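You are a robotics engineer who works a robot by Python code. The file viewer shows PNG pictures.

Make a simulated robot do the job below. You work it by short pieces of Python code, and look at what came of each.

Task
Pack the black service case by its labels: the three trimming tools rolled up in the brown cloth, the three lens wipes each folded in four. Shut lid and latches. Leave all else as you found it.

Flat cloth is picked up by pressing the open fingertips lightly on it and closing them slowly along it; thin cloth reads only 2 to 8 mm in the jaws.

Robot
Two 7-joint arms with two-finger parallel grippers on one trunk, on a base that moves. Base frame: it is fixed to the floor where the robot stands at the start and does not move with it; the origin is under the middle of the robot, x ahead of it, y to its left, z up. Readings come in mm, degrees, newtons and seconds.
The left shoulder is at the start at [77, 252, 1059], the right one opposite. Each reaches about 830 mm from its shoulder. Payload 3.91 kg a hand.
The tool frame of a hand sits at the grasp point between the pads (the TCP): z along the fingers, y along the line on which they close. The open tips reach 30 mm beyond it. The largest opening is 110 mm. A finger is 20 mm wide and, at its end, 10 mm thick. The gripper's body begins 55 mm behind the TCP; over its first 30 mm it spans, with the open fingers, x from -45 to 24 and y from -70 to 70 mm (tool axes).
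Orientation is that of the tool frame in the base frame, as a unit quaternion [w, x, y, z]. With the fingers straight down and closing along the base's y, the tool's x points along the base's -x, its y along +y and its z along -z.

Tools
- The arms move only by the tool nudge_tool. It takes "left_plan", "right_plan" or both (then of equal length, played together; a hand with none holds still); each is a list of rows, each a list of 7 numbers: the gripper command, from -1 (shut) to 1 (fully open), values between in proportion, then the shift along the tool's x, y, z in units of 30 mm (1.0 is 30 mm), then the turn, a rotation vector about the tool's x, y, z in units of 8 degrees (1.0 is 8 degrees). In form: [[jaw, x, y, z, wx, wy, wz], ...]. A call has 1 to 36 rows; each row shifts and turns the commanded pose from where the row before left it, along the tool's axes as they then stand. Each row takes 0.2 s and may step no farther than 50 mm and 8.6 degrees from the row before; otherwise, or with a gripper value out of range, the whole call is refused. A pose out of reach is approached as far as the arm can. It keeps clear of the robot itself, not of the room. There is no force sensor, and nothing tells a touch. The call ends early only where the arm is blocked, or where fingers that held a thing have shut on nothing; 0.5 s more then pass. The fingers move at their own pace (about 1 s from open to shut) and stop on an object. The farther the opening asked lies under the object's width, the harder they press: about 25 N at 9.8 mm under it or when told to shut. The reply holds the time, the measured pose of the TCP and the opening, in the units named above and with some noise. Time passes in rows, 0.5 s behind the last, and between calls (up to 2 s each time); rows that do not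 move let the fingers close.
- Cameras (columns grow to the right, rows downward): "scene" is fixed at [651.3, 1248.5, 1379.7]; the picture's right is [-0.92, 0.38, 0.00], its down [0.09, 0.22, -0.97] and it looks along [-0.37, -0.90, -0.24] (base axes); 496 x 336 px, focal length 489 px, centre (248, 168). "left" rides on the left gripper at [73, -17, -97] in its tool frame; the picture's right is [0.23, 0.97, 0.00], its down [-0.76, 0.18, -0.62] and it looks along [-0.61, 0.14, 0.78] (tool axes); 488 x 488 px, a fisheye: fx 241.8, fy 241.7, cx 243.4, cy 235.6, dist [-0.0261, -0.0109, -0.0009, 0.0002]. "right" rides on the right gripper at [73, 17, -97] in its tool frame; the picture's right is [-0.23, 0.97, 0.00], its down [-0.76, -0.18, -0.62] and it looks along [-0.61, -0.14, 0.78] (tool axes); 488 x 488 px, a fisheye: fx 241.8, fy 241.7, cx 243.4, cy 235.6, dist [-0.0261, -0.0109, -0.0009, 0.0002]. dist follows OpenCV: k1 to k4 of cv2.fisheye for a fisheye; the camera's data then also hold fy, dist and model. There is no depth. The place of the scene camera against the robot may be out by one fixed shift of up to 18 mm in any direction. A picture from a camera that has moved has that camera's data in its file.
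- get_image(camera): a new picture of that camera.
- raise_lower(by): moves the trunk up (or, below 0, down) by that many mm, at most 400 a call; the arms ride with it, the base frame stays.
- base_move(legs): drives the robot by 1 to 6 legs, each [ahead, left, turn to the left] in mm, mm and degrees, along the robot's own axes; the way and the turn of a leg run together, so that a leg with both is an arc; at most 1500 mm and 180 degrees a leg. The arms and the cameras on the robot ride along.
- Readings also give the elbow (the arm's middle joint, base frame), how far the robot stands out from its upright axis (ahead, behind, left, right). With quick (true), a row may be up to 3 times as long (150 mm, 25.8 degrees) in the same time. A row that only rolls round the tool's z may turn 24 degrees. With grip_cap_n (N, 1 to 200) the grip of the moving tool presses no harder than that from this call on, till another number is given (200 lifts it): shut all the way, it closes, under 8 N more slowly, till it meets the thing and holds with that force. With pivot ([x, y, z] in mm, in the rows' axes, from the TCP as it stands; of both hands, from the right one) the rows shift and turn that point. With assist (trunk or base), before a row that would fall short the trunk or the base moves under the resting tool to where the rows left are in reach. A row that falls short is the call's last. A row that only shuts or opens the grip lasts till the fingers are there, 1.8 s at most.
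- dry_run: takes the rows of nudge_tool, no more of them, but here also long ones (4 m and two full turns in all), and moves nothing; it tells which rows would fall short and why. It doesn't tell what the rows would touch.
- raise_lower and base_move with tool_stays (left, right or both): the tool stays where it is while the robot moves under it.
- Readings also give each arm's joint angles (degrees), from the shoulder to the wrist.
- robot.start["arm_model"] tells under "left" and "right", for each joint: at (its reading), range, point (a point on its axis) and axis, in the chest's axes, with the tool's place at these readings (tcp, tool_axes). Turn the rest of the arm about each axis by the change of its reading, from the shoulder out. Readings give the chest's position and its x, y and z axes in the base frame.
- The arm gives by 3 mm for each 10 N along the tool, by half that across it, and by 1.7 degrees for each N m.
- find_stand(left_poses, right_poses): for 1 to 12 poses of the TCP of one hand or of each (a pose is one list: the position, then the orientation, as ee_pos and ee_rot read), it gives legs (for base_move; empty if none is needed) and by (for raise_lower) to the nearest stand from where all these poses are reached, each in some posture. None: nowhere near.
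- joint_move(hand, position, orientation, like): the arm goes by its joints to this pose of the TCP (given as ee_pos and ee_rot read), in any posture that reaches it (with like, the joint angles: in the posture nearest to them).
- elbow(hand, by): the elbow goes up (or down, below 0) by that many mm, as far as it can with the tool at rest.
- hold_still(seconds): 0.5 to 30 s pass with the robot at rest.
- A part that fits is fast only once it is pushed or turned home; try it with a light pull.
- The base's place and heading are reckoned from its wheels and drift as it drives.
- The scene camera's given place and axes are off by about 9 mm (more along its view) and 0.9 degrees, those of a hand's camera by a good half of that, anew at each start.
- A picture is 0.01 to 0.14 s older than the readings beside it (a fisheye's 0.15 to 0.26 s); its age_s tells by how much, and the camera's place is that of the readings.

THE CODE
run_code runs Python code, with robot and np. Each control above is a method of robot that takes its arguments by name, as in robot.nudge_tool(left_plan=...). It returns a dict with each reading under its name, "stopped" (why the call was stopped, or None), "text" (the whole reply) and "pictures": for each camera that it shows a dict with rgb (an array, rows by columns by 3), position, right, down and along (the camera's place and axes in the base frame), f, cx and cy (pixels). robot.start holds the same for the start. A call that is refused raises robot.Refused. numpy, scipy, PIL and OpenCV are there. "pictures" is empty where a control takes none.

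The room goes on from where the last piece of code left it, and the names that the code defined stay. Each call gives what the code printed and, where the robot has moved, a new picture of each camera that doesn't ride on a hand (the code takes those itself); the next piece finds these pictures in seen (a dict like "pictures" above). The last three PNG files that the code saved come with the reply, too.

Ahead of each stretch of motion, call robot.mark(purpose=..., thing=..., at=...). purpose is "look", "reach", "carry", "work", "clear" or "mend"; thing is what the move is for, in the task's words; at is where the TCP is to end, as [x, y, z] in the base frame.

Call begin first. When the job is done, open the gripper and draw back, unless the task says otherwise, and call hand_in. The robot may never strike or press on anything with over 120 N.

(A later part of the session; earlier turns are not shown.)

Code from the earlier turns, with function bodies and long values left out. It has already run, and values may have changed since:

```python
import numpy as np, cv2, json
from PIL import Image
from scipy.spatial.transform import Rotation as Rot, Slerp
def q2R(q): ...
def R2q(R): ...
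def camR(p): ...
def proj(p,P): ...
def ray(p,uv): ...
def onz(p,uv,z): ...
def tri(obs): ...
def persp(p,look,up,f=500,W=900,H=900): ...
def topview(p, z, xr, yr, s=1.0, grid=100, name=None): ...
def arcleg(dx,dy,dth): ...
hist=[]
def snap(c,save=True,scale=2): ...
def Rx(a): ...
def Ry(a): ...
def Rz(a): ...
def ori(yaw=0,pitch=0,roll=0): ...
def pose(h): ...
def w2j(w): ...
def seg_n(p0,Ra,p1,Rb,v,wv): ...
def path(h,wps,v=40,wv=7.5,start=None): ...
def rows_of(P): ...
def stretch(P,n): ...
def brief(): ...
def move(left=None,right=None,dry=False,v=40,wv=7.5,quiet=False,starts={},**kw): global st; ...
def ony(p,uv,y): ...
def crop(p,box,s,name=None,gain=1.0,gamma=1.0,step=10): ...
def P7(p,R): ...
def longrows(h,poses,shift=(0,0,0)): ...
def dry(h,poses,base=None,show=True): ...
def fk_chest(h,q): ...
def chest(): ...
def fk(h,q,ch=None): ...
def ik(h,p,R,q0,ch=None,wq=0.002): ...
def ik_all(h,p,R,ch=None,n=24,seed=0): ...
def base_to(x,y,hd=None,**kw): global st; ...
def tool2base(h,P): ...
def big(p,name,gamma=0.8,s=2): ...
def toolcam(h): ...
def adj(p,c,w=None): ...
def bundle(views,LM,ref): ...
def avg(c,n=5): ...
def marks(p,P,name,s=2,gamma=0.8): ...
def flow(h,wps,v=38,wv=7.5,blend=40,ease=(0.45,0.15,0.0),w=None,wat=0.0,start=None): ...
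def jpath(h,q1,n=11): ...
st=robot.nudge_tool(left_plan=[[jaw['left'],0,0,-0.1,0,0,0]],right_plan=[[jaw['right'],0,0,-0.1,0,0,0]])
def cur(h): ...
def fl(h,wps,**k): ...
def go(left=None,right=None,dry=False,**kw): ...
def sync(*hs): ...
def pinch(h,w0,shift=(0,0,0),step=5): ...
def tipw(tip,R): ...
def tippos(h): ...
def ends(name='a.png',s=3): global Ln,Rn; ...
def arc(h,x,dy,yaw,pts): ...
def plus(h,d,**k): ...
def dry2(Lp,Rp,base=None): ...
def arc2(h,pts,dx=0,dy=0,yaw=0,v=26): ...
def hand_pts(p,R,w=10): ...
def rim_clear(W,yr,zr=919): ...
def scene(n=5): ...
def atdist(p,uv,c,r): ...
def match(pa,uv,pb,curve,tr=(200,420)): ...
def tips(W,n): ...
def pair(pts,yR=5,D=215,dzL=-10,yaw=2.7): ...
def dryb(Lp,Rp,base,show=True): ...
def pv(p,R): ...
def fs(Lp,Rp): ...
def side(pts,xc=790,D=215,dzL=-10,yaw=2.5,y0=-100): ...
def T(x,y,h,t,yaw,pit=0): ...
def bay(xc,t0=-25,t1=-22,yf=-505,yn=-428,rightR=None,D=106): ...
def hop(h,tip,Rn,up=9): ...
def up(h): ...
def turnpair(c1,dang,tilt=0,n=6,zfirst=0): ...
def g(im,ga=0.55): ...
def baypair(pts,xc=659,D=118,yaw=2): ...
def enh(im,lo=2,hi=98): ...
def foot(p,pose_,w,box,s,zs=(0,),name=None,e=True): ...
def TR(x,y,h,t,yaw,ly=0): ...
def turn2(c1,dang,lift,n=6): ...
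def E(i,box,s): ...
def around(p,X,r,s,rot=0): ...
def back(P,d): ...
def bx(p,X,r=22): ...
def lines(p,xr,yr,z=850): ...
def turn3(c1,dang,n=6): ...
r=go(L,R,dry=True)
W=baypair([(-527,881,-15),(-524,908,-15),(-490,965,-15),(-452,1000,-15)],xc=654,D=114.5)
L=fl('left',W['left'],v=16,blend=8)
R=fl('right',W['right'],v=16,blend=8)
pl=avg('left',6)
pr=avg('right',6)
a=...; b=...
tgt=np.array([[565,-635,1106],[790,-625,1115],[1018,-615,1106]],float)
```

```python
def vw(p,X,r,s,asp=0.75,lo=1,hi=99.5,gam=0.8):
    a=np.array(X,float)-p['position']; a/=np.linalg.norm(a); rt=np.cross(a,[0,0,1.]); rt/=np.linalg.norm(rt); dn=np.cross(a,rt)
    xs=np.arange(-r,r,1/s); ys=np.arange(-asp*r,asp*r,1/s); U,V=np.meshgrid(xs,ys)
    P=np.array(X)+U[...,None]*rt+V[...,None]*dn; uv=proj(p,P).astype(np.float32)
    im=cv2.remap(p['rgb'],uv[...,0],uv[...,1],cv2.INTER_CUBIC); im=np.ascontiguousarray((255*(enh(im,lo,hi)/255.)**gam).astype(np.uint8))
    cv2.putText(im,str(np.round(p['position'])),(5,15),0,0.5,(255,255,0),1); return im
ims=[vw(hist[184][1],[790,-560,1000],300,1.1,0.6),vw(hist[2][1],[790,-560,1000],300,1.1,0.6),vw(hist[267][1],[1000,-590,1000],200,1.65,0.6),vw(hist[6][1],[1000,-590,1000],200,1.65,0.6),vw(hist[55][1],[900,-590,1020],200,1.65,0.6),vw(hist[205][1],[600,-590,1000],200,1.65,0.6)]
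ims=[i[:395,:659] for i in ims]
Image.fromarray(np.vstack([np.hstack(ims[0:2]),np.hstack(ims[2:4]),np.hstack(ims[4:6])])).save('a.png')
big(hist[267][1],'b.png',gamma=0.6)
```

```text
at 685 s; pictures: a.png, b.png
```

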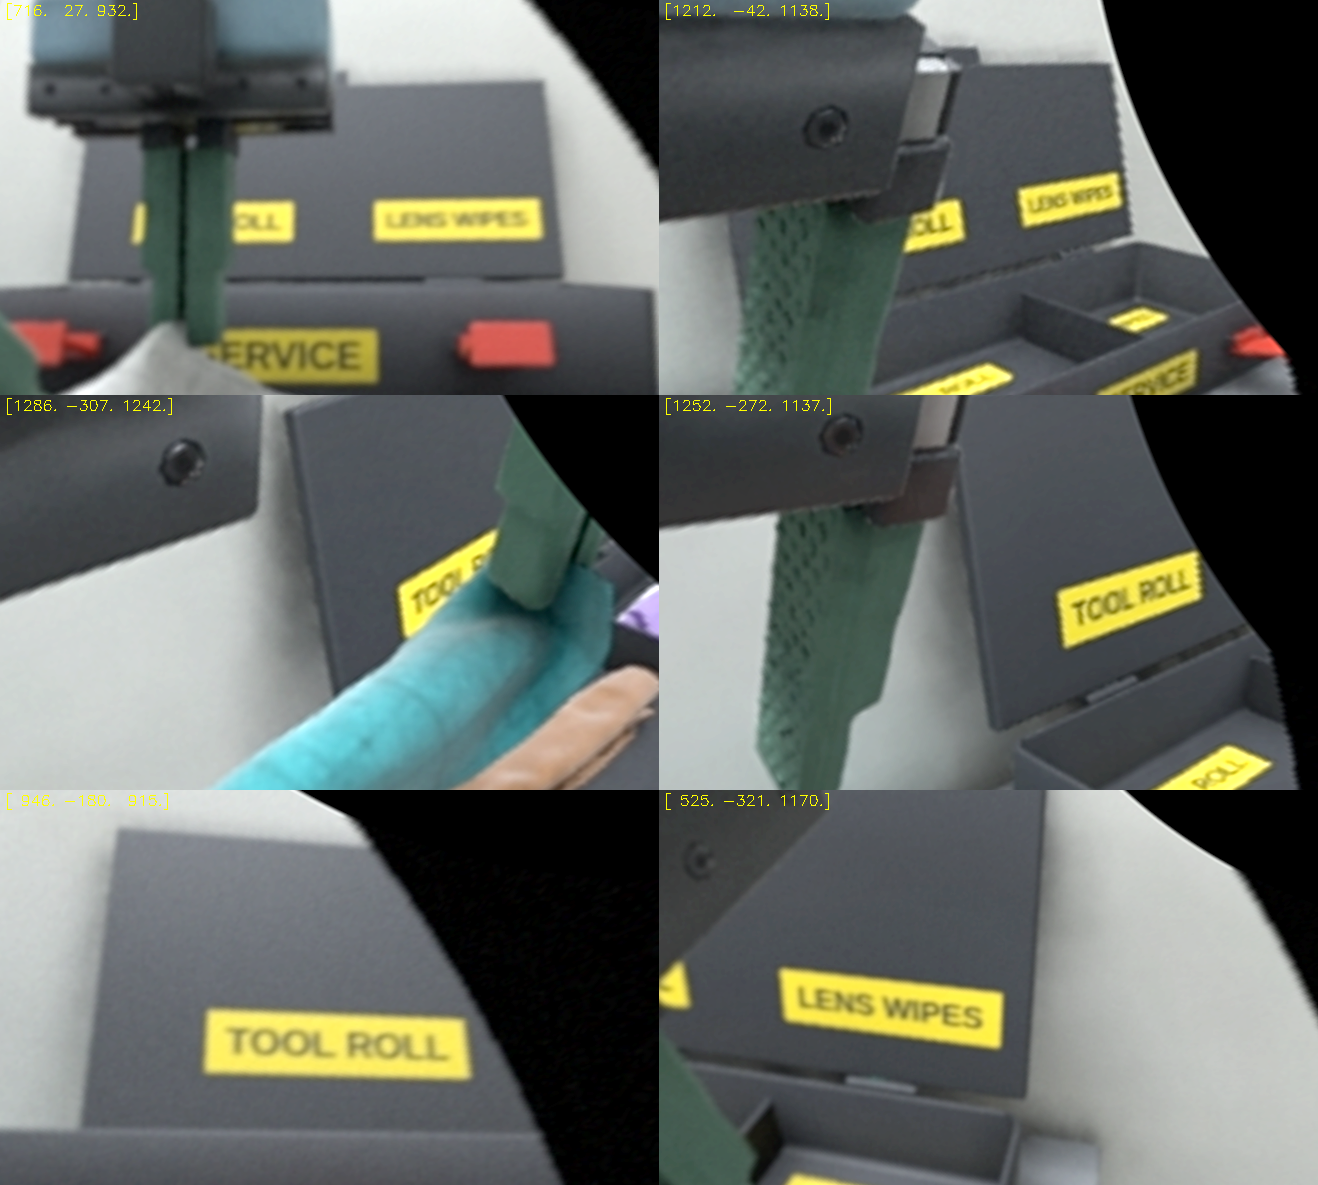

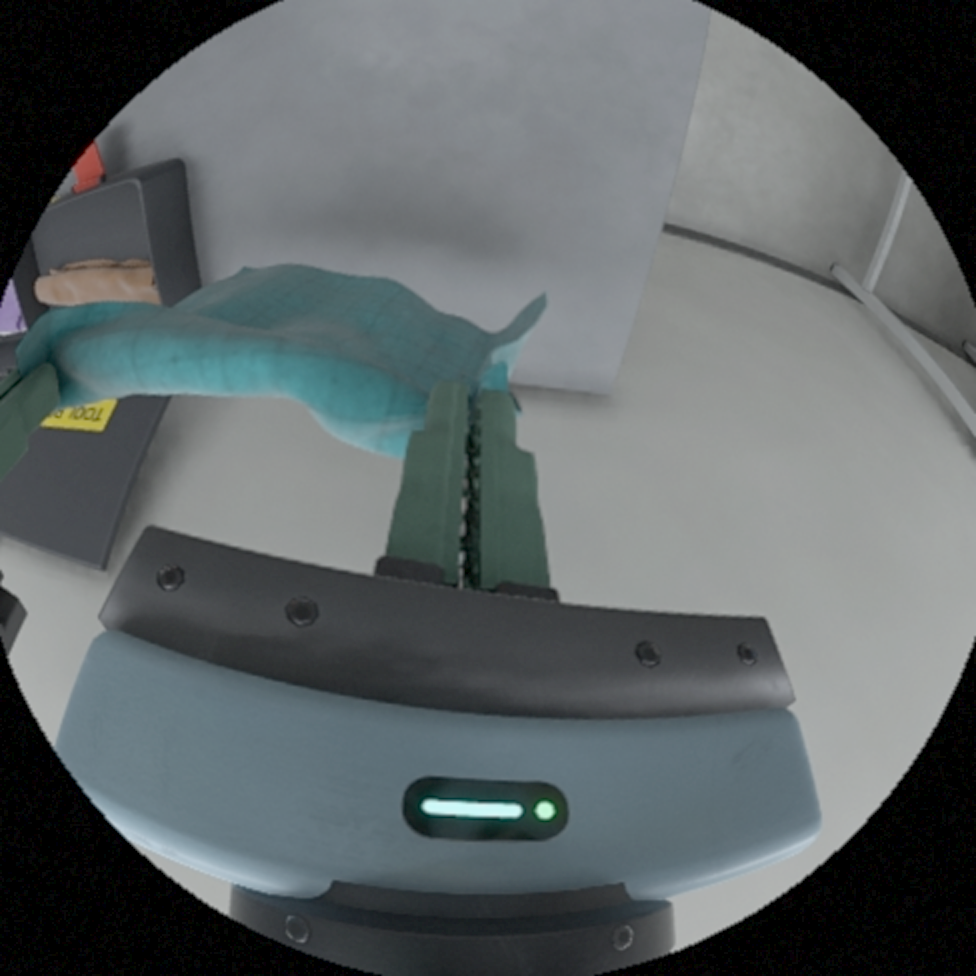

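```python
pa,pb=hist[308][1],hist[309][1]; print(pa['position'],pb['position'])
pts={}
pts['Sbot']=tri([(pl,(295,285.5)),(pr,(128,179)),(pa,(368.5,289)),(pb,(45.5,200))])
pts['Stop']=tri([(pl,(310.5,304)),(pr,(100,200)),(pa,(378.5,307)),(pb,(28,218))])
pts['Lbot']=tri([(pl,(350,181.5)),(pa,(424.5,217)),(pb,(100.5,278))])
pts['Ltop']=tri([(pl,(377.5,202.5)),(pa,(439.5,235)),(pb,(89,297)),(pr,(165,299))])
pts['corner']=tri([(pr,(145,147)),(pb,(56,176)),(pa,(355,280))])
for k,v in pts.items(): print(k,v)
# lid's left top corner in the frame of the teal work
print('TL',tri([(hist[267][1],(52,284.5)),(hist[55][1],(38,204))]))
Image.fromarray(np.hstack([enh(crop(hist[55][1],(10,170,90,250),6)),enh(crop(hist[267][1],(20,240,100,320),6)),enh(crop(hist[184][1],(0,80,80,160),6))])).save('a.png')
big(pr,'r.png',gamma=0.7)
```

```text
[ 797.5 -308.2 1168.3] [ 532.8 -303.9 1169.4]
Sbot (array([ 583.6, -570.3,  965.3]), [1.8, 1.5, 4.8, 2.0])
Stop (array([ 584.3, -578.3,  998.9]), [1.1, 1.9, 4.1, 3.3])
Lbot (array([ 729.4, -566.6,  964.3]), [1.2, 0.8, 1.3])
Ltop (array([ 729.1, -575.9,  997.1]), [1.1, 0.9, 3.5, 3.1])
corner (array([ 566.6, -568.2,  929. ]), [1.2, 2.2, 3.5])
TL (array([1017.2, -607.1, 1111.2]), [0.7, 0.7])
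at 685 s; pictures: a.png, r.png
```

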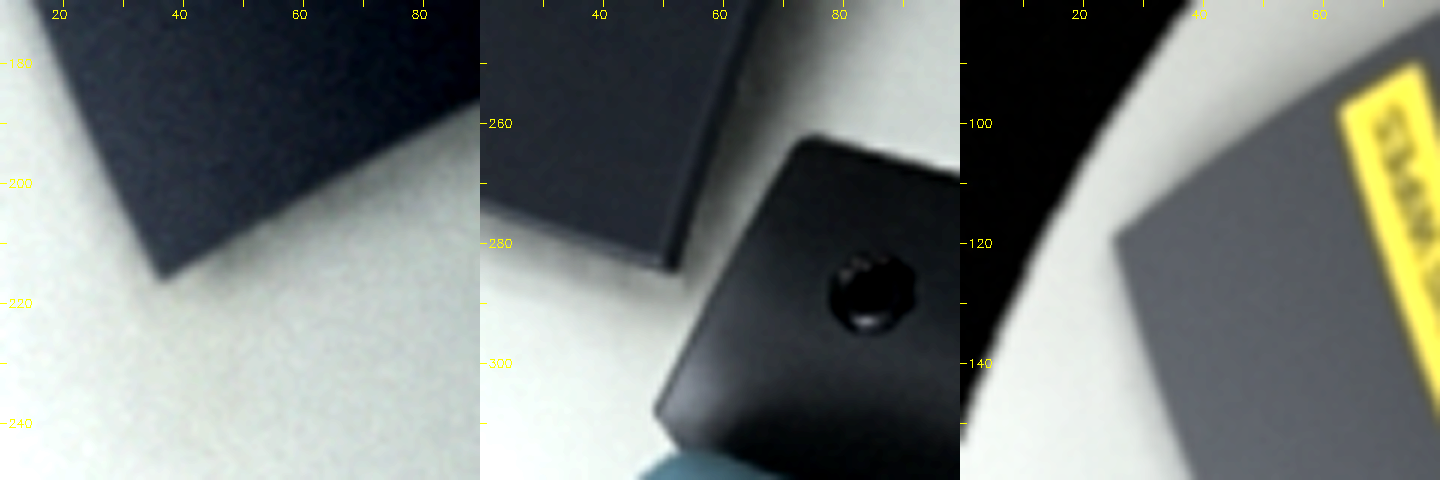

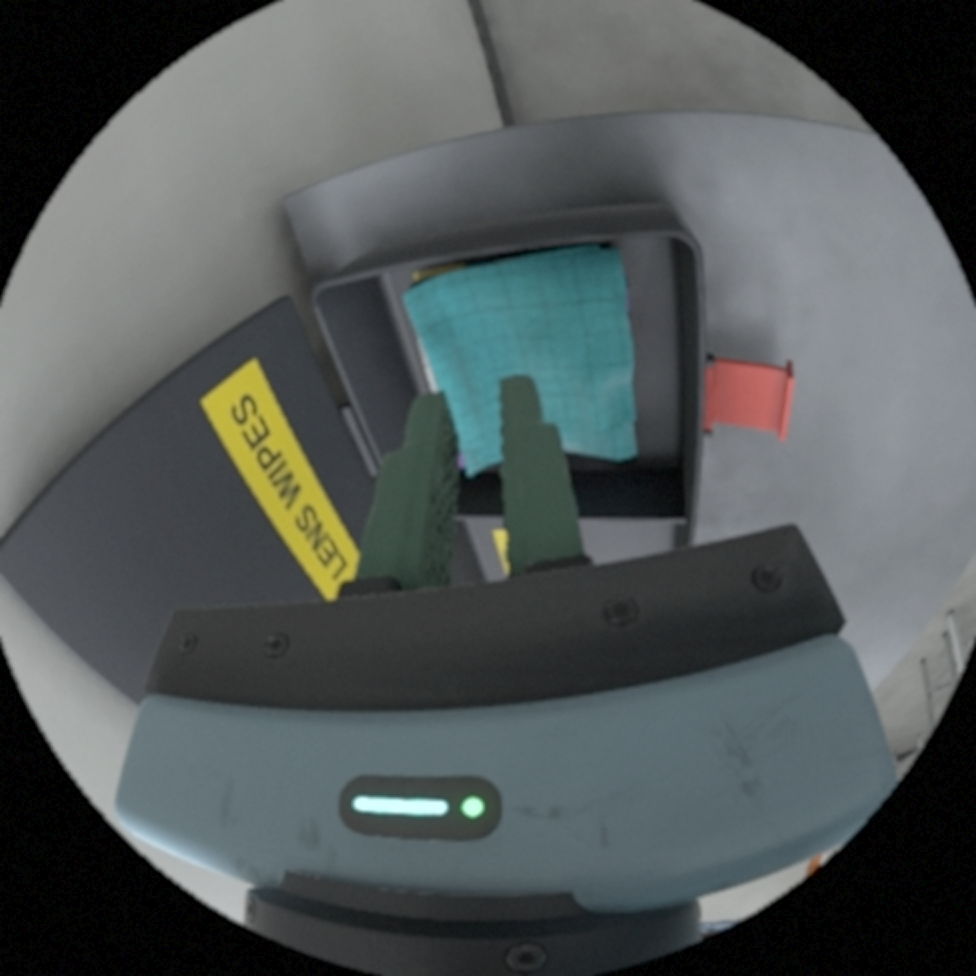

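```python
print('table back corner',onz(pr,(142,100),848).round(0),onz(pb,(56,140),848).round(0))
a=enh(crop(pr,(215,0,285,70),8,step=5)); b=enh(crop(pb,(125,0,195,70),8,step=5)); Image.fromarray(np.hstack([a,b])).save('a.png')
for p,uvs in ((pr,[(238,10),(242,10),(251,58),(256,58)]),(pb,[(144,8),(150,8),(162,70),(168,70)])):
    for uv in uvs: print(uv,onz(p,uv,0).round(0),onz(p,uv,100).round(0))
p=hist[267][1]
for uv in [(335,113),(400,138),(440,165)]: print(uv,onz(p,uv,0).round(0),onz(p,uv,100).round(0))
print(onz(p,(305,197),848).round(0))
```

```text
table back corner [ 517. -619.  848.] [ 518. -623.  848.]
(238, 10) [ 177. -663.    0.] [ 207. -640.  100.]
(242, 10) [ 181. -645.    0.] [ 212. -624.  100.]
(251, 58) [ 443. -655.    0.] [ 450. -632.  100.]
(256, 58) [ 447. -632.    0.] [ 453. -612.  100.]
(144, 8) [  -9. -679.    0.] [  37. -647.  100.]
(150, 8) [   8. -650.    0.] [  53. -620.  100.]
(162, 70) [ 391. -668.    0.] [ 403. -636.  100.]
(168, 70) [ 402. -639.    0.] [ 413. -611.  100.]
(335, 113) [1788. -588.    0.] [1748. -566.  100.]
(400, 138) [2261. -596.    0.] [2182. -573.  100.]
(440, 165) [2730. -649.    0.] [2613. -621.  100.]
[1444. -585.  848.]
at 685 s; pictures: a.png
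```

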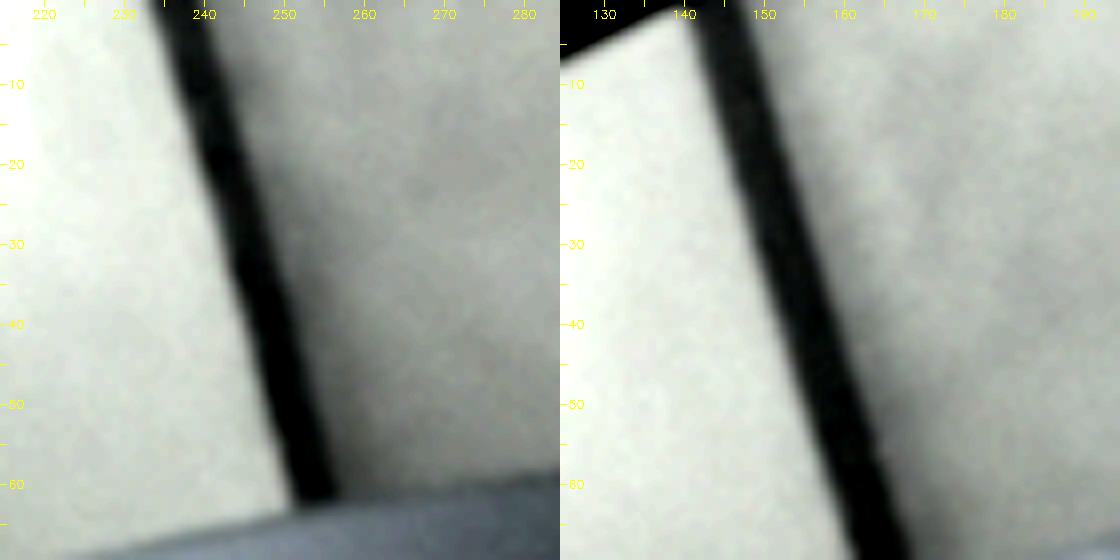

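```python
def red(p):
    x=p['rgb'].astype(float); m=(x[...,0]>1.8*x[...,1])&(x[...,0]>1.8*x[...,2])&(x[...,0]>70); return m
res=[]
for i,(c,p) in enumerate(hist):
    for nm,X in (('L',[910,-340,892]),('R',[642,-350,892])):
        d=np.array(X)-p['position']
        if np.dot(d,p['along'])<0: continue
        u=proj(p,np.array([X],float))[0].astype(int)
        if 10<u[0]<478 and 10<u[1]<478:
            n=red(p)[max(0,u[1]-45):u[1]+45,max(0,u[0]-45):u[0]+45].sum()
            if n>150 and i>60: res.append((i,nm,int(n),np.round(d/np.linalg.norm(d),2).tolist(),int(np.linalg.norm(d))))
for r_ in res: 
    if abs(r_[3][0])>0.6 or r_[2]>1200: print(r_)
```

```text
(61, 'L', 4664, [-0.3, -0.6, -0.74], 114)
(62, 'L', 1365, [-0.5, -0.28, -0.82], 256)
(63, 'R', 2254, [-0.32, -0.36, -0.88], 239)
(66, 'L', 2002, [-0.49, 0.01, -0.87], 235)
(67, 'L', 474, [0.72, 0.01, -0.69], 296)
(67, 'R', 2696, [-0.25, -0.03, -0.97], 211)
(68, 'L', 2010, [-0.49, 0.01, -0.87], 235)
(69, 'L', 474, [0.72, 0.01, -0.69], 296)
(69, 'R', 2704, [-0.25, -0.03, -0.97], 211)
(71, 'R', 2112, [0.23, 0.35, -0.91], 189)
(73, 'R', 2102, [0.23, 0.34, -0.91], 189)
(75, 'R', 2105, [0.23, 0.34, -0.91], 189)
(76, 'L', 1509, [0.46, 0.35, -0.81], 113)
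(77, 'L', 3506, [0.07, -0.05, -1.0], 181)
(77, 'R', 893, [-0.82, -0.06, -0.58], 313)
(78, 'R', 2112, [0.23, 0.34, -0.91], 189)
(79, 'L', 1544, [-0.11, -0.75, -0.65], 258)
(80, 'R', 1357, [0.19, -0.75, -0.63], 269)
(82, 'R', 1450, [0.23, -0.9, -0.37], 226)
(86, 'R', 1460, [0.41, -0.67, -0.62], 128)
(93, 'R', 1472, [-0.71, -0.34, -0.62], 191)
(101, 'R', 2087, [-0.66, -0.32, -0.68], 199)
(103, 'R', 2349, [-0.6, -0.29, -0.74], 217)
(105, 'R', 1681, [-0.49, -0.24, -0.84], 268)
(107, 'L', 1519, [0.42, 0.07, -0.91], 270)
(107, 'R', 1378, [-0.54, 0.03, -0.84], 290)
(109, 'L', 1537, [0.42, 0.07, -0.91], 270)
(109, 'R', 1383, [-0.53, 0.03, -0.84], 290)
(111, 'L', 1553, [0.42, 0.07, -0.91], 270)
(111, 'R', 1389, [-0.53, 0.03, -0.84], 290)
(115, 'R', 826, [-0.68, -0.57, -0.46], 322)
(121, 'L', 1997, [-0.29, -0.79, -0.55], 218)
(124, 'L', 236, [0.89, -0.43, -0.19], 457)
(126, 'L', 222, [0.89, -0.43, -0.19], 457)
(128, 'L', 381, [0.87, -0.23, -0.43], 397)
(130, 'L', 386, [0.87, -0.23, -0.43], 397)
(135, 'L', 2372, [-0.31, -0.39, -0.87], 225)
(136, 'R', 2291, [0.11, -0.4, -0.91], 226)
(140, 'L', 812, [-0.61, -0.61, -0.51], 330)
(140, 'R', 209, [-0.87, -0.39, -0.31], 540)
(142, 'L', 814, [-0.61, -0.61, -0.51], 330)
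(142, 'R', 209, [-0.87, -0.39, -0.31], 540)
(145, 'R', 406, [-0.92, -0.16, -0.36], 378)
(147, 'R', 403, [-0.92, -0.16, -0.36], 378)
(158, 'L', 2307, [-0.26, -0.36, -0.9], 228)
(159, 'L', 859, [0.71, -0.1, -0.7], 314)
(159, 'R', 2477, [-0.2, -0.18, -0.96], 226)
(162, 'L', 2286, [-0.07, -0.48, -0.88], 227)
(162, 'R', 672, [-0.78, -0.32, -0.54], 366)
(165, 'L', 2286, [-0.07, -0.48, -0.88], 227)
(165, 'R', 671, [-0.78, -0.32, -0.54], 366)
(168, 'L', 365, [0.62, -0.24, -0.75], 199)
(168, 'R', 1838, [-0.67, -0.27, -0.69], 215)
(173, 'L', 2833, [-0.22, -0.69, -0.69], 195)
(174, 'R', 3066, [0.12, -0.59, -0.8], 169)
(179, 'R', 1030, [-0.79, -0.25, -0.57], 299)
(182, 'R', 1585, [-0.74, -0.26, -0.63], 222)
(185, 'L', 2711, [-0.26, -0.69, -0.68], 199)
(186, 'R', 2947, [0.05, -0.63, -0.77], 174)
(187, 'L', 1560, [-0.23, -0.6, -0.77], 270)
(188, 'R', 1533, [0.12, -0.62, -0.77], 269)
(189, 'R', 1150, [-0.74, -0.37, -0.56], 284)
(191, 'R', 1152, [-0.74, -0.37, -0.56], 284)
(206, 'R', 271, [-0.71, 0.54, -0.45], 215)
(208, 'R', 266, [-0.71, 0.54, -0.45], 215)
(221, 'L', 231, [-0.78, -0.19, -0.6], 609)
(223, 'L', 231, [-0.78, -0.19, -0.6], 608)
(242, 'L', 376, [-0.81, -0.5, -0.29], 467)
(244, 'L', 306, [-0.84, -0.51, -0.19], 457)
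(246, 'L', 380, [-0.82, -0.49, -0.28], 468)
(251, 'R', 308, [-0.7, 0.53, -0.47], 213)
(253, 'R', 1211, [-0.52, 0.25, -0.82], 289)
(257, 'L', 338, [-0.96, 0.02, -0.26], 354)
(257, 'R', 334, [-0.99, -0.0, -0.15], 616)
(259, 'L', 270, [-0.98, 0.11, -0.18], 327)
(259, 'R', 264, [-0.99, 0.04, -0.1], 591)
(260, 'L', 282, [-0.98, 0.11, -0.18], 326)
(260, 'R', 274, [-0.99, 0.04, -0.1], 590)
(261, 'L', 263, [-0.98, 0.06, -0.2], 351)
(261, 'R', 263, [-0.99, 0.02, -0.11], 616)
(263, 'L', 269, [-0.98, 0.06, -0.2], 351)
(263, 'R', 269, [-0.99, 0.02, -0.11], 615)
(265, 'L', 216, [-0.73, -0.06, -0.68], 514)
(266, 'R', 231, [-0.75, 0.18, -0.64], 579)
(267, 'L', 215, [-0.73, -0.06, -0.68], 514)
(268, 'R', 230, [-0.75, 0.18, -0.64], 579)
(275, 'L', 307, [-0.73, -0.19, -0.66], 552)
(276, 'R', 209, [-0.76, -0.38, -0.53], 689)
(277, 'L', 306, [-0.73, -0.19, -0.66], 552)
(278, 'R', 210, [-0.76, -0.38, -0.53], 689)
(279, 'L', 294, [-0.74, -0.18, -0.64], 553)
(280, 'R', 213, [-0.76, -0.39, -0.53], 680)
(281, 'L', 300, [-0.74, -0.18, -0.64], 553)
(282, 'R', 211, [-0.76, -0.39, -0.53], 680)
(297, 'L', 333, [-0.91, 0.18, -0.38], 359)
(298, 'L', 431, [-0.8, -0.51, -0.33], 413)
(300, 'L', 447, [-0.84, -0.51, -0.21], 402)
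(301, 'L', 362, [-0.9, 0.17, -0.41], 367)
(302, 'L', 452, [-0.8, -0.48, -0.36], 420)
(302, 'R', 215, [-0.92, -0.32, -0.23], 657)
(303, 'L', 269, [-0.89, 0.18, -0.42], 425)
(304, 'L', 441, [-0.83, -0.41, -0.38], 464)
(305, 'L', 278, [-0.86, 0.17, -0.48], 452)
(306, 'L', 277, [-0.86, 0.17, -0.48], 452)
(307, 'L', 412, [-0.81, -0.39, -0.45], 489)
(307, 'R', 255, [-0.91, -0.27, -0.3], 725)
(310, 'R', 487, [-0.67, 0.54, -0.51], 216)
(312, 'R', 1363, [-0.53, 0.2, -0.83], 274)
(313, 'R', 1311, [0.46, 0.21, -0.86], 262)
at 685 s; pictures: none, as the robot has not moved
```

```python
XL=[910,-338,892]; XR=[642,-350,892]
ims=[vw(hist[i][1],X,55,4,0.7) for i,X in ((259,XL),(257,XL),(297,XL),(61,XL),(82,XR),(101,XR),(174,XR),(182,XR),(79,XL))]
Image.fromarray(np.vstack([np.hstack(ims[k:k+3]) for k in (0,3,6)])).save('a.png')
a=enh(crop(pl,(72,160,137,220),10,step=5),1,99.9); b=enh(crop(pr,(342,168,407,228),10,step=5),1,99.9); Image.fromarray(np.hstack([a,b])).save('b.png')
```

```text
at 685 s; pictures: a.png, b.png
```

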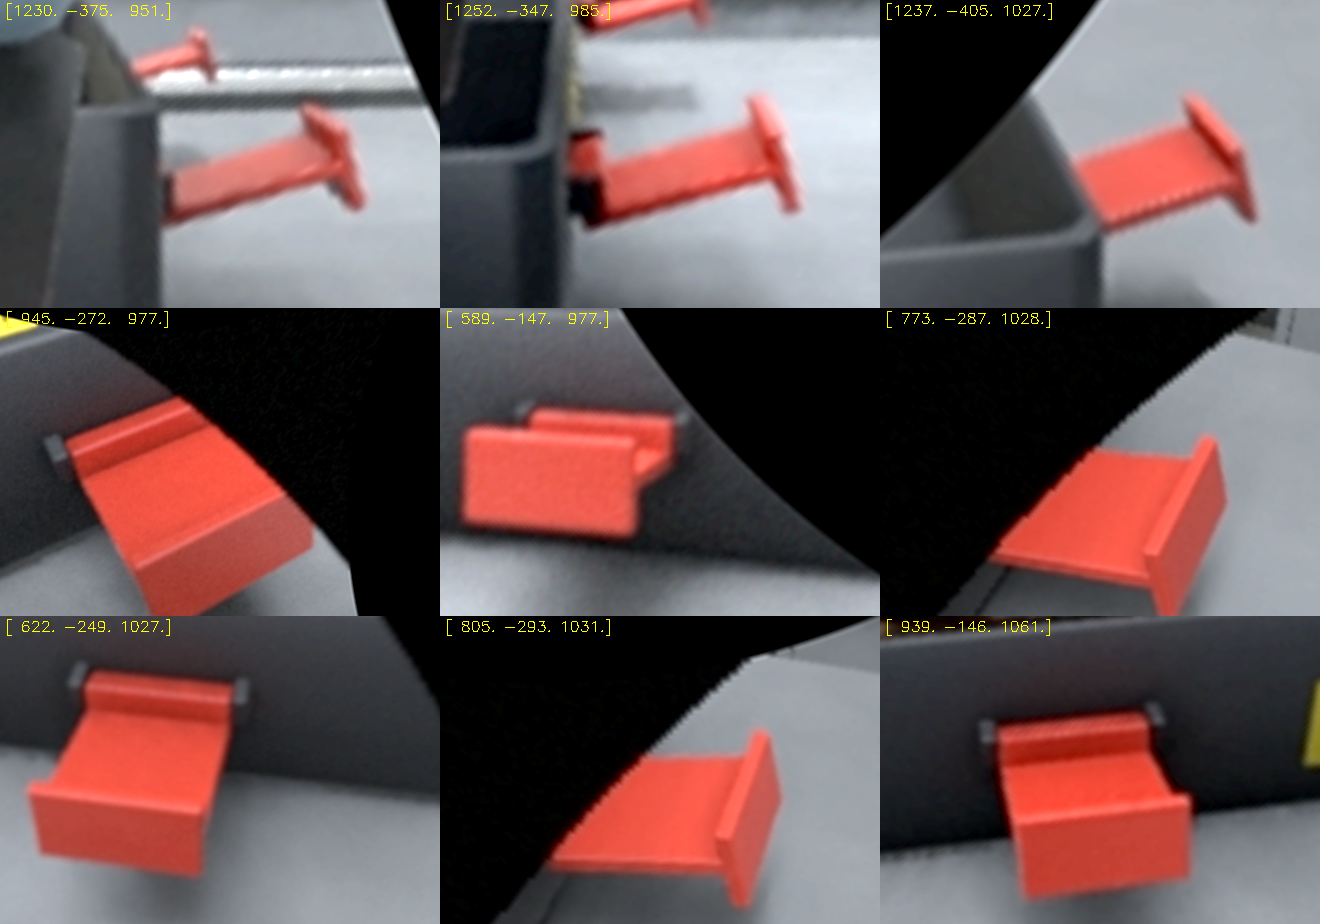

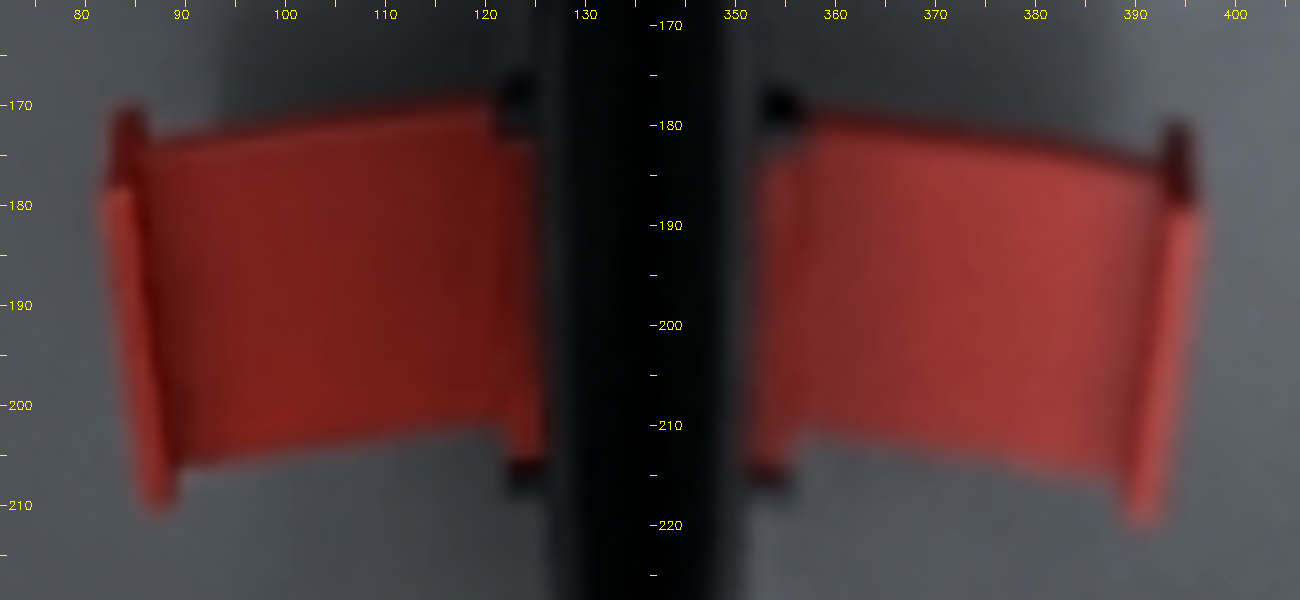

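```python
for n,a,b in [('hook +x',(83,178.5),(390.5,219.5)),('hook -x',(87.5,210.5),(395,188.5)),('hinge +x',(123,171),(353,215)),('hinge -x',(124,207),(354.5,180.5)),('flap root +x',(121,171),(356,210.5)),('flap end +x',(86.5,175),(388.5,215.5))]:
    print(n,tri([(pl,a),(pr,b)]))
def onx(p,uv,x): d=ray(p,uv); o=np.asarray(p['position'],float); return (o+d*(x-o[0])/d[0]).round(1)
print('lip',onx(pl,(84.5,170),661),onx(pr,(394,180),619))
p=hist[259][1]; Image.fromarray(enh(crop(p,(30,255,100,310),14,step=5),1,99.9)).save('a.png')
print(proj(p,np.array([[933,-338,892.]])))
for uv in [(352,200),(351,230),(349,120)]: print('front rim outer',onz(pr,uv,918).round(0))
for uv in [(126,200),(129,100),(148,10)]: print('front rim outer',onz(pl,uv,918).round(0))
```

```text
hook +x (array([ 673.7, -324.8,  905.4]), [0.8, 0.8])
hook -x (array([ 635.3, -326.2,  905.6]), [0.5, 0.5])
hinge +x (array([ 677.2, -366.8,  893.9]), [1.2, 1.2])
hinge -x (array([ 633.9, -368. ,  894.6]), [1.2, 1.2])
flap root +x (array([ 674.6, -363.3,  888.7]), [0.8, 0.8])
flap end +x (array([ 673.7, -326. ,  897.8]), [0.3, 0.3])
lip [ 661.  -309.9  860.1] [ 619.  -334.2  919.4]
[[ 32.5 272.2]]
front rim outer [ 643. -374.  918.]
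front rim outer [ 679. -372.  918.]
front rim outer [ 565. -378.  918.]
front rim outer [ 658. -373.  918.]
front rim outer [ 754. -370.  918.]
front rim outer [ 835. -368.  918.]
at 685 s; pictures: a.png
```

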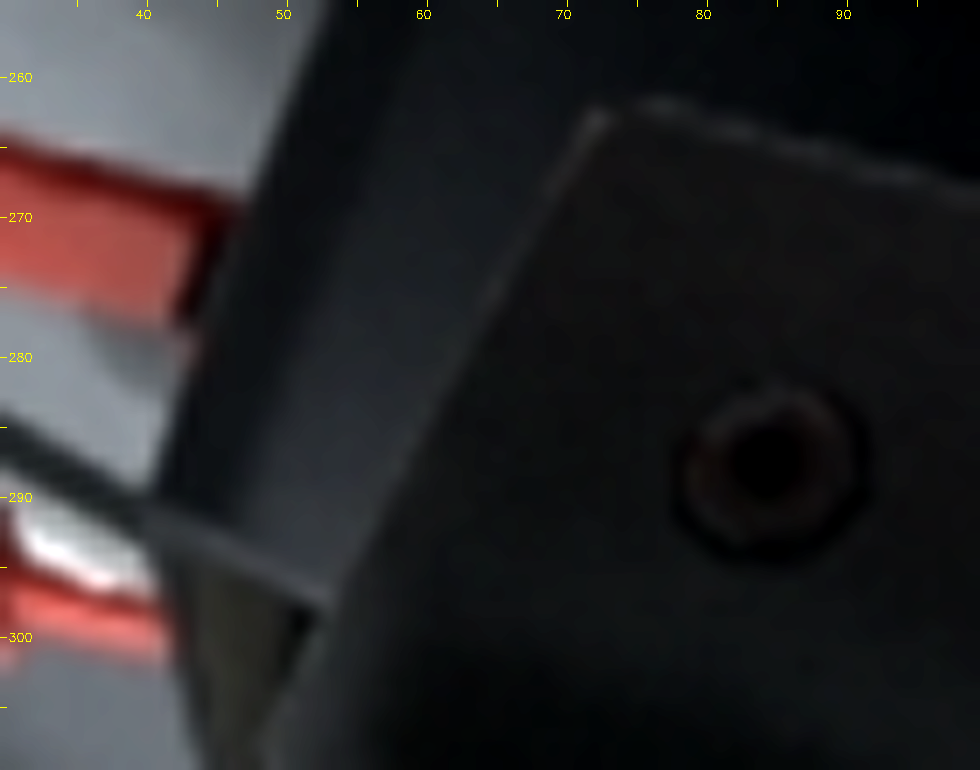

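```python
Hp=np.array([567,-561,921.]); U2=Rz(2); e1=U2@np.array([1.,0,0])
def fork(phi,r,o,nc,a,b=0,cam=-1):
    f=np.radians(phi); rr=U2@np.array([0,np.cos(f),np.sin(f)]); nn=U2@np.array([0,-np.sin(f),np.cos(f)])
    a_,b_=np.radians(a),np.radians(b); d=np.cos(a_)*(np.cos(b_)*e1-np.sin(b_)*rr)+np.sin(a_)*nn
    x=cam*(np.cos(b_)*rr+np.sin(b_)*e1); y=np.cross(d,x)
    return tipw(Hp+o*e1+r*rr+nc*nn,np.column_stack([x,y,d]))
for cam in (-1,1):
  for a0,b0 in ((25,0),(30,20),(35,35)):
    P=[fork(104,110,-22,-14,a0,b0,cam),fork(104,100,20,5,a0,b0,cam),fork(75,115,20,5,a0*0.5,b0,cam),fork(40,145,20,5,0,25,cam),fork(5,160,18,12,-15,25,cam)]
    print(cam,a0,b0,end=' '); dryb(None,P,tuple(st['robot x, y, heading']))
print(onx(pl,(84.5,170),674),onx(pr,(394,180),635))
```

```text
-1 25 0 (671.2, 196.0, -90.3) every row is in reach
-1 30 20 (671.2, 196.0, -90.3) every row is in reach
-1 35 35 (671.2, 196.0, -90.3) every row is in reach
1 25 0 (671.2, 196.0, -90.3) every row is in reach
1 30 20 (671.2, 196.0, -90.3) right hand would fall short: row 1, 2, 3, 4, 5 (row 1: joint 7 at its end (1 is at the shoulder); short by 30.0 mm and 32.0 degrees
1 35 35 (671.2, 196.0, -90.3) right hand would fall short: row 1, 2, 3, 4, 5 (row 1: joint 7 at its end (1 is at the shoulder); short by 29.0 mm and 32.0 degrees
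[ 674.  -319.6  886.9] [ 635.  -322.6  887. ]
at 685 s; pictures: scene
```

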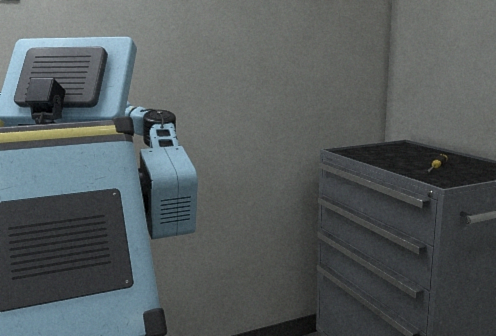

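```python
HR=np.array([654.5,-367.5,891.]); HL=HR+268*e1
def lat(H,y,z,gam=30,yaw=182):
    """pose with the top edge of the fingertips at (y,z) from the latch's hinge"""
    Rm=ori(yaw,-(90-gam)); Te=H+U2@np.array([0,y,z]); return tipw(Te-10*Rm[:,0],Rm)
arc=[(75,-5),(37,-17),(37,4),(30,20),(19,28),(6,31)]
print(lat(HR,37,-17)[1].round(2))
dryb([lat(HL,y,z,yaw=-178) for y,z in arc],[fork(104,100,20,5,25),fork(5,160,18,12,-15,25)]+[lat(HR,y,z) for y,z in arc],tuple(st['robot x, y, heading']))
dryb([lat(HL,y,z,40,yaw=-178) for y,z in arc],[fork(104,100,20,5,25),fork(5,160,18,12,-15,25)]+[lat(HR,y,z,40) for y,z in arc],tuple(st['robot x, y, heading']))
```

```text
[[ 0.  -1.   0. ]
 [-0.5 -0.  -0.9]
 [ 0.9  0.  -0.5]]
Traceback (most recent call last):
  File "code237", line 7, in <module>
    dryb([lat(HL,y,z,yaw=-178) for y,z in arc],[fork(104,100,20,5,25),fork(5,160,18,12,-15,25)]+[lat(HR,y,z) for y,z in arc],tuple(st['robot x, y, heading']))
    ~~~~^^^^^^^^^^^^^^^^^^^^^^^^^^^^^^^^^^^^^^^^^^^^^^^^^^^^^^^^^^^^^^^^^^^^^^^^^^^^^^^^^^^^^^^^^^^^^^^^^^^^^^^^^^^^^^^^^^^^^^^^^^^^^^^^^^^^^^^^^^^^^^^^^^^^^^
  File "code113", line 8, in dryb
    t=robot.dry_run(**kw)['text']
      ~~~~~~~~~~~~~^^^^^^
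Refused: give rows for one hand, or as many for the one as for the other
at 685 s; pictures: none, as the robot has not moved
```

```python
B0=tuple(st['robot x, y, heading'])
for gam in (30,40):
    print(gam)
    dryb([lat(HL,y,z,gam,yaw=-178) for y,z in arc],None,B0)
    dryb(None,[fork(104,100,20,5,25),fork(5,160,18,12,-15,25)]+[lat(HR,y,z,gam) for y,z in arc],B0)
for B in ((790,250,-90),(790,290,-90)):
    dryb([lat(HL,y,z,30,yaw=-178) for y,z in arc],[lat(HR,y,z,30) for y,z in arc],B)
```

```text
30
(671.2, 196.0, -90.3) left hand would fall short: row 1 (row 1: joint 4 at its end (1 is at the shoulder); short by 45.0 mm and 14.0 degrees
(671.2, 196.0, -90.3) every row is in reach
40
(671.2, 196.0, -90.3) left hand would fall short: row 1 (row 1: joint 4 at its end (1 is at the shoulder); short by 27.0 mm and 8.0 degrees
(671.2, 196.0, -90.3) every row is in reach
(790, 250, -90) every row is in reach
(790, 290, -90) every row is in reach
at 685 s; pictures: scene
```

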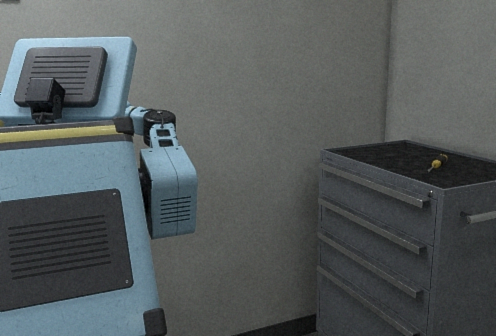

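```python
arc2=[(56,40),(55,-14),(37,-17),(37,4),(30,20),(19,28),(6,31)]
for yaw in (-178,-165,-155,-195):
    for gam in (30,38):
        print(yaw,gam,end=' '); dryb([lat(HL,y,z,gam,yaw=yaw) for y,z in arc2],None,B0)
```

```text
-178 30 (671.2, 196.0, -90.3) left hand would fall short: row 1, 2 (row 1: joint 4 at its end (1 is at the shoulder); short by 29.0 mm and 10.0 degrees
-178 38 (671.2, 196.0, -90.3) left hand would fall short: row 1, 2 (row 1: joint 4 at its end (1 is at the shoulder); short by 13.0 mm and 4.0 degrees
-165 30 (671.2, 196.0, -90.3) left hand would fall short: row 1, 2 (row 1: joint 4 at its end (1 is at the shoulder); short by 14.0 mm and 4.0 degrees
-165 38 (671.2, 196.0, -90.3) every row is in reach
-155 30 (671.2, 196.0, -90.3) every row is in reach
-155 38 (671.2, 196.0, -90.3) every row is in reach
-195 30 (671.2, 196.0, -90.3) left hand would fall short: row 1, 2 (row 1: joint 4 at its end (1 is at the shoulder); short by 31.0 mm and 12.0 degrees
-195 38 (671.2, 196.0, -90.3) left hand would fall short: row 1 (row 1: joint 4 at its end (1 is at the shoulder); short by 4.0 mm and 1.0 degrees
at 685 s; pictures: scene
```

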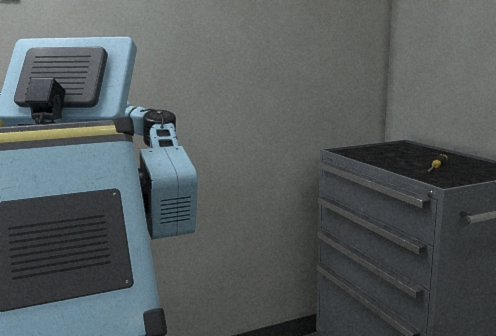

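```python
def mid(Ra,Rb,t): return Ra@Rot.from_rotvec(Rot.from_matrix(Ra.T@Rb).as_rotvec()*t).as_matrix()
F0=fork(104,104,-24,-15,26); LW=lat(HL,58,42,36,yaw=-162)
Rw=[tipw([535,-480,1015],mid(cur('right')[1],F0[1],0.5)),F0]
Lw=[tipw([860,-350,1005],mid(cur('left')[1],LW[1],0.55)),LW]
L=fl('left',Lw,v=30,wv=7.5,blend=50,w=0); R=fl('right',Rw,v=30,wv=6,blend=50,w=33)
def lid_clear(W,phi=104,w=33):
    f=np.radians(phi); rr=U2@np.array([0,np.cos(f),np.sin(f)]); nn=U2@np.array([0,-np.sin(f),np.cos(f)]); out=[]
    for q in W:
        P=hand_pts(q['p'],q['R'],w)-Hp; x,r,n=P@e1,P@rr,P@nn
        out.append(np.min(np.sqrt(np.maximum(np.maximum(-x,x-456),0)**2+np.maximum(np.maximum(-r,r-196),0)**2+np.maximum(np.maximum(-1-n,n-6),0)**2)))
    return np.round(out)
def case_clear(W,w=33):
    out=[]
    for q in W:
        P=(hand_pts(q['p'],q['R'],w)-[567,-561,0])@U2; x,y,z=P.T
        out.append(np.min(np.sqrt(np.maximum(np.maximum(-x-4,x-456),0)**2+np.maximum(np.maximum(-y,y-187),0)**2+np.maximum(z-919,0)**2)))
    return np.round(out)
def ymin(W,w=33): return np.round([hand_pts(q['p'],q['R'],w)[:,1].min() for q in W])
print(lid_clear(R),case_clear(R),ymin(R),case_clear(L),sep='\n')
r=go(L,R,dry=True)
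if 'every row' in r['text'] and lid_clear(R).min()>8 and case_clear(R).min()>12:
    robot.mark(purpose='reach',thing='lid',at=list(F0[0].round()))
    go(L,R)
    pl2=avg('left',5); pr2=avg('right',6); big(pl2,'l.png'); big(pr2,'r.png')
```

```text
[95. 93. 90. 88. 84. 81. 76. 71. 66. 59. 52. 44. 38. 35. 35. 35. 36. 36.]
[ 74.  75.  76.  77.  79.  81.  84.  86.  88.  90.  92.  94.  96.  97.
  99. 101. 101. 101.]
[-490. -494. -498. -502. -507. -512. -518. -525. -533. -542. -552. -562.
 -573. -583. -593. -598. -600. -600.]
[73. 72. 72. 72. 74. 75. 73. 63. 54. 52. 52. 55. 56. 56.]
18 rows; every row is in reach
left 18 rows; err [-0.9 -2.2  1.5] ang 0.4
right 18 rows; err [-0.3 -0.2 -0.6] ang 0.2
left [ 910.1 -273.7  944. ] z [0.25, -0.77, -0.59] y [-0.95, -0.31, 0.0] w 0.0 J [148.2, 48.7, -118.1, 143.9, 43.6, -93.6, -64.1] elb [1154.9, -101.0, 1151.0]
right [ 515.7 -560.8 1028.1] z [0.91, -0.39, -0.11] y [0.41, 0.89, 0.22] w 33.4 J [108.1, 24.8, -52.2, 45.5, 132.3, -56.8, -58.5] elb [300.1, -184.9, 1000.2]
t 688.9 stopped None chest [670.8, 138.7, 1069.7] {"left joints allow a turn about the tool's z of": [120.0, -260.0], "right joints allow a turn about the tool's z of": [240.0, -120.0]}
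at 689 s; pictures: scene, l.png, r.png
```

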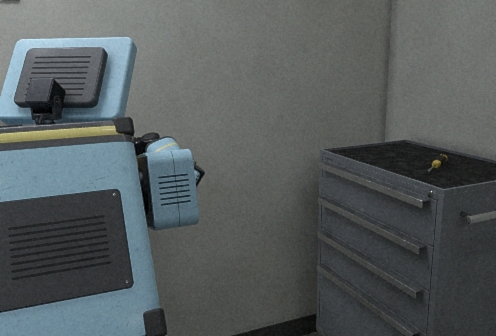

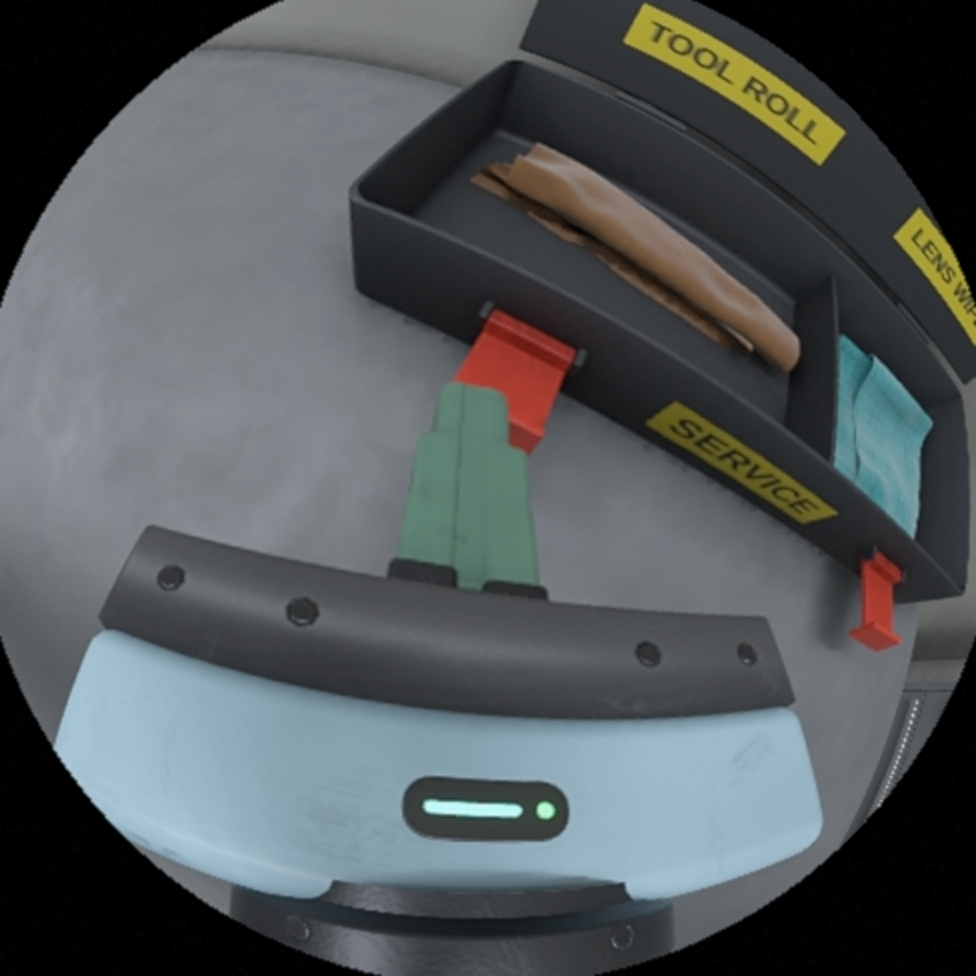

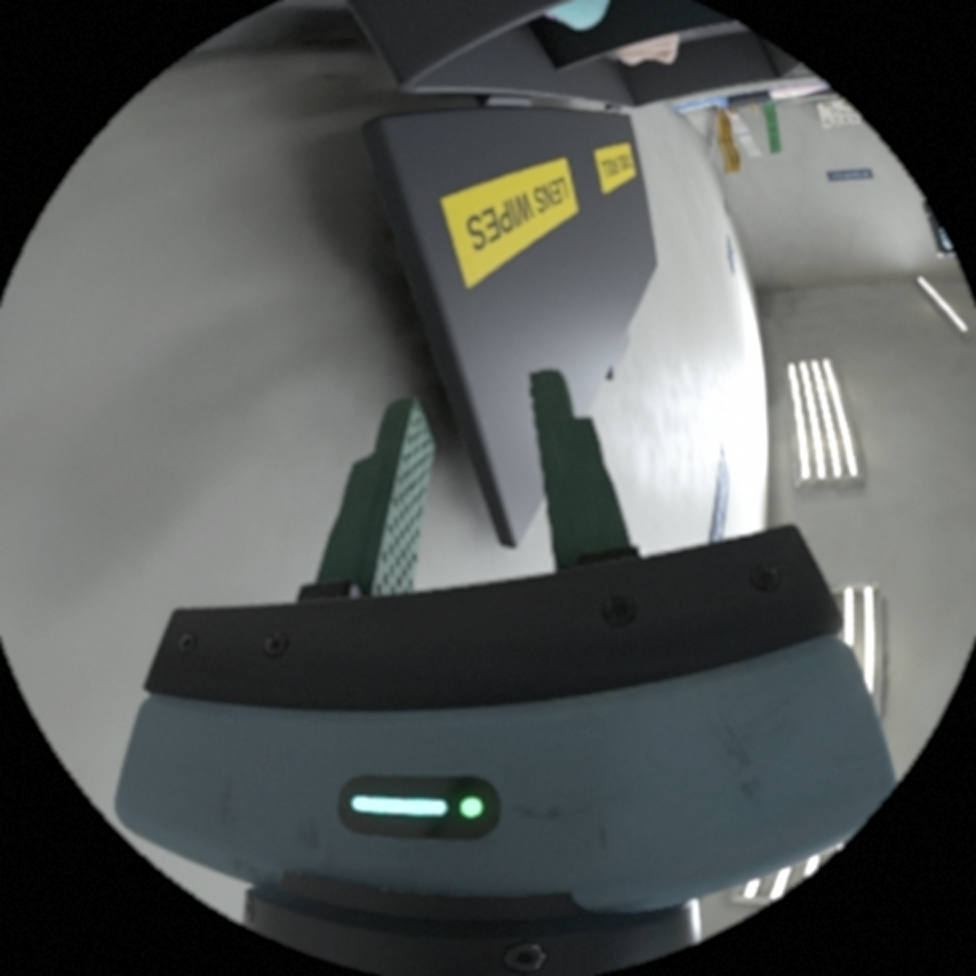

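```python
def lidpt(phi,x,r,n):
    f=np.radians(phi); return Hp+x*e1+U2@np.array([0,r*np.cos(f)-n*np.sin(f),r*np.sin(f)+n*np.cos(f)])
def tolid(X,phi=104):
    f=np.radians(phi); q=U2.T@(np.array(X)-Hp); return np.round([q[0],q[1]*np.cos(f)+q[2]*np.sin(f),-q[1]*np.sin(f)+q[2]*np.cos(f)],1)
im=big(pr2,'r.png')
im=np.ascontiguousarray(im)
for n,col in ((-1,(255,255,0)),(5.5,(255,0,0))):
    for r_ in np.linspace(8,195,12):
        u=proj(pr2,lidpt(104,0,r_,n)[None])[0]; cv2.circle(im,(int(u[0]*2+1),int(u[1]*2+1)),2,col,-1)
Image.fromarray(im[60:620,280:720]).resize((880,1120)).save('r.png')
for nm,obs in (('Sbot',[(pr2,(220.5,99)),(pl,(295,285.5)),(pr,(128,179))]),('Stop',[(pr2,(234,144)),(pl,(310.5,304)),(pr,(100,200))]),('bottom corner',[(pr2,(190,58)),(pr,(146,148))]),('top corner',[(pr2,(257,272)),(pr,(0,272))])):
    X,e=tri(obs); print(nm,X,e,tolid(X))
print('L hinge',onz(pl2,(243.5,154.5),894).round(1),onz(pl2,(290,179),894).round(1),HL)
print('hook',onz(pl2,(271,217),905.5).round(1),'R latch',tri([(pl2,(438,277)),(pl,(123,171)),(pr,(353,215))]))
```

```text
Sbot [ 582.1 -572.9  963.7] [2.7, 2.4, 2.6] [14.7 44.4  1.7]
Stop [ 583.6 -581.1  997. ] [1.8, 1.9, 2.4] [15.9 78.7  1.7]
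bottom corner [ 568.7 -571.3  926.5] [0.1, 0.1] [1.3 7.8 8.7]
top corner [ 569.7 -610.  1108.9] [1.2, 1.2] [  1.  194.2   2.1]
L hinge [ 932.8 -357.4  894. ] [ 888.4 -357.9  894. ] [ 922.3 -358.1  891. ]
hook [ 890.6 -312.6  905.5] R latch (array([ 676. , -365.4,  894.2]), [3.4, 1.1, 2.8])
at 689 s; pictures: r.png
```

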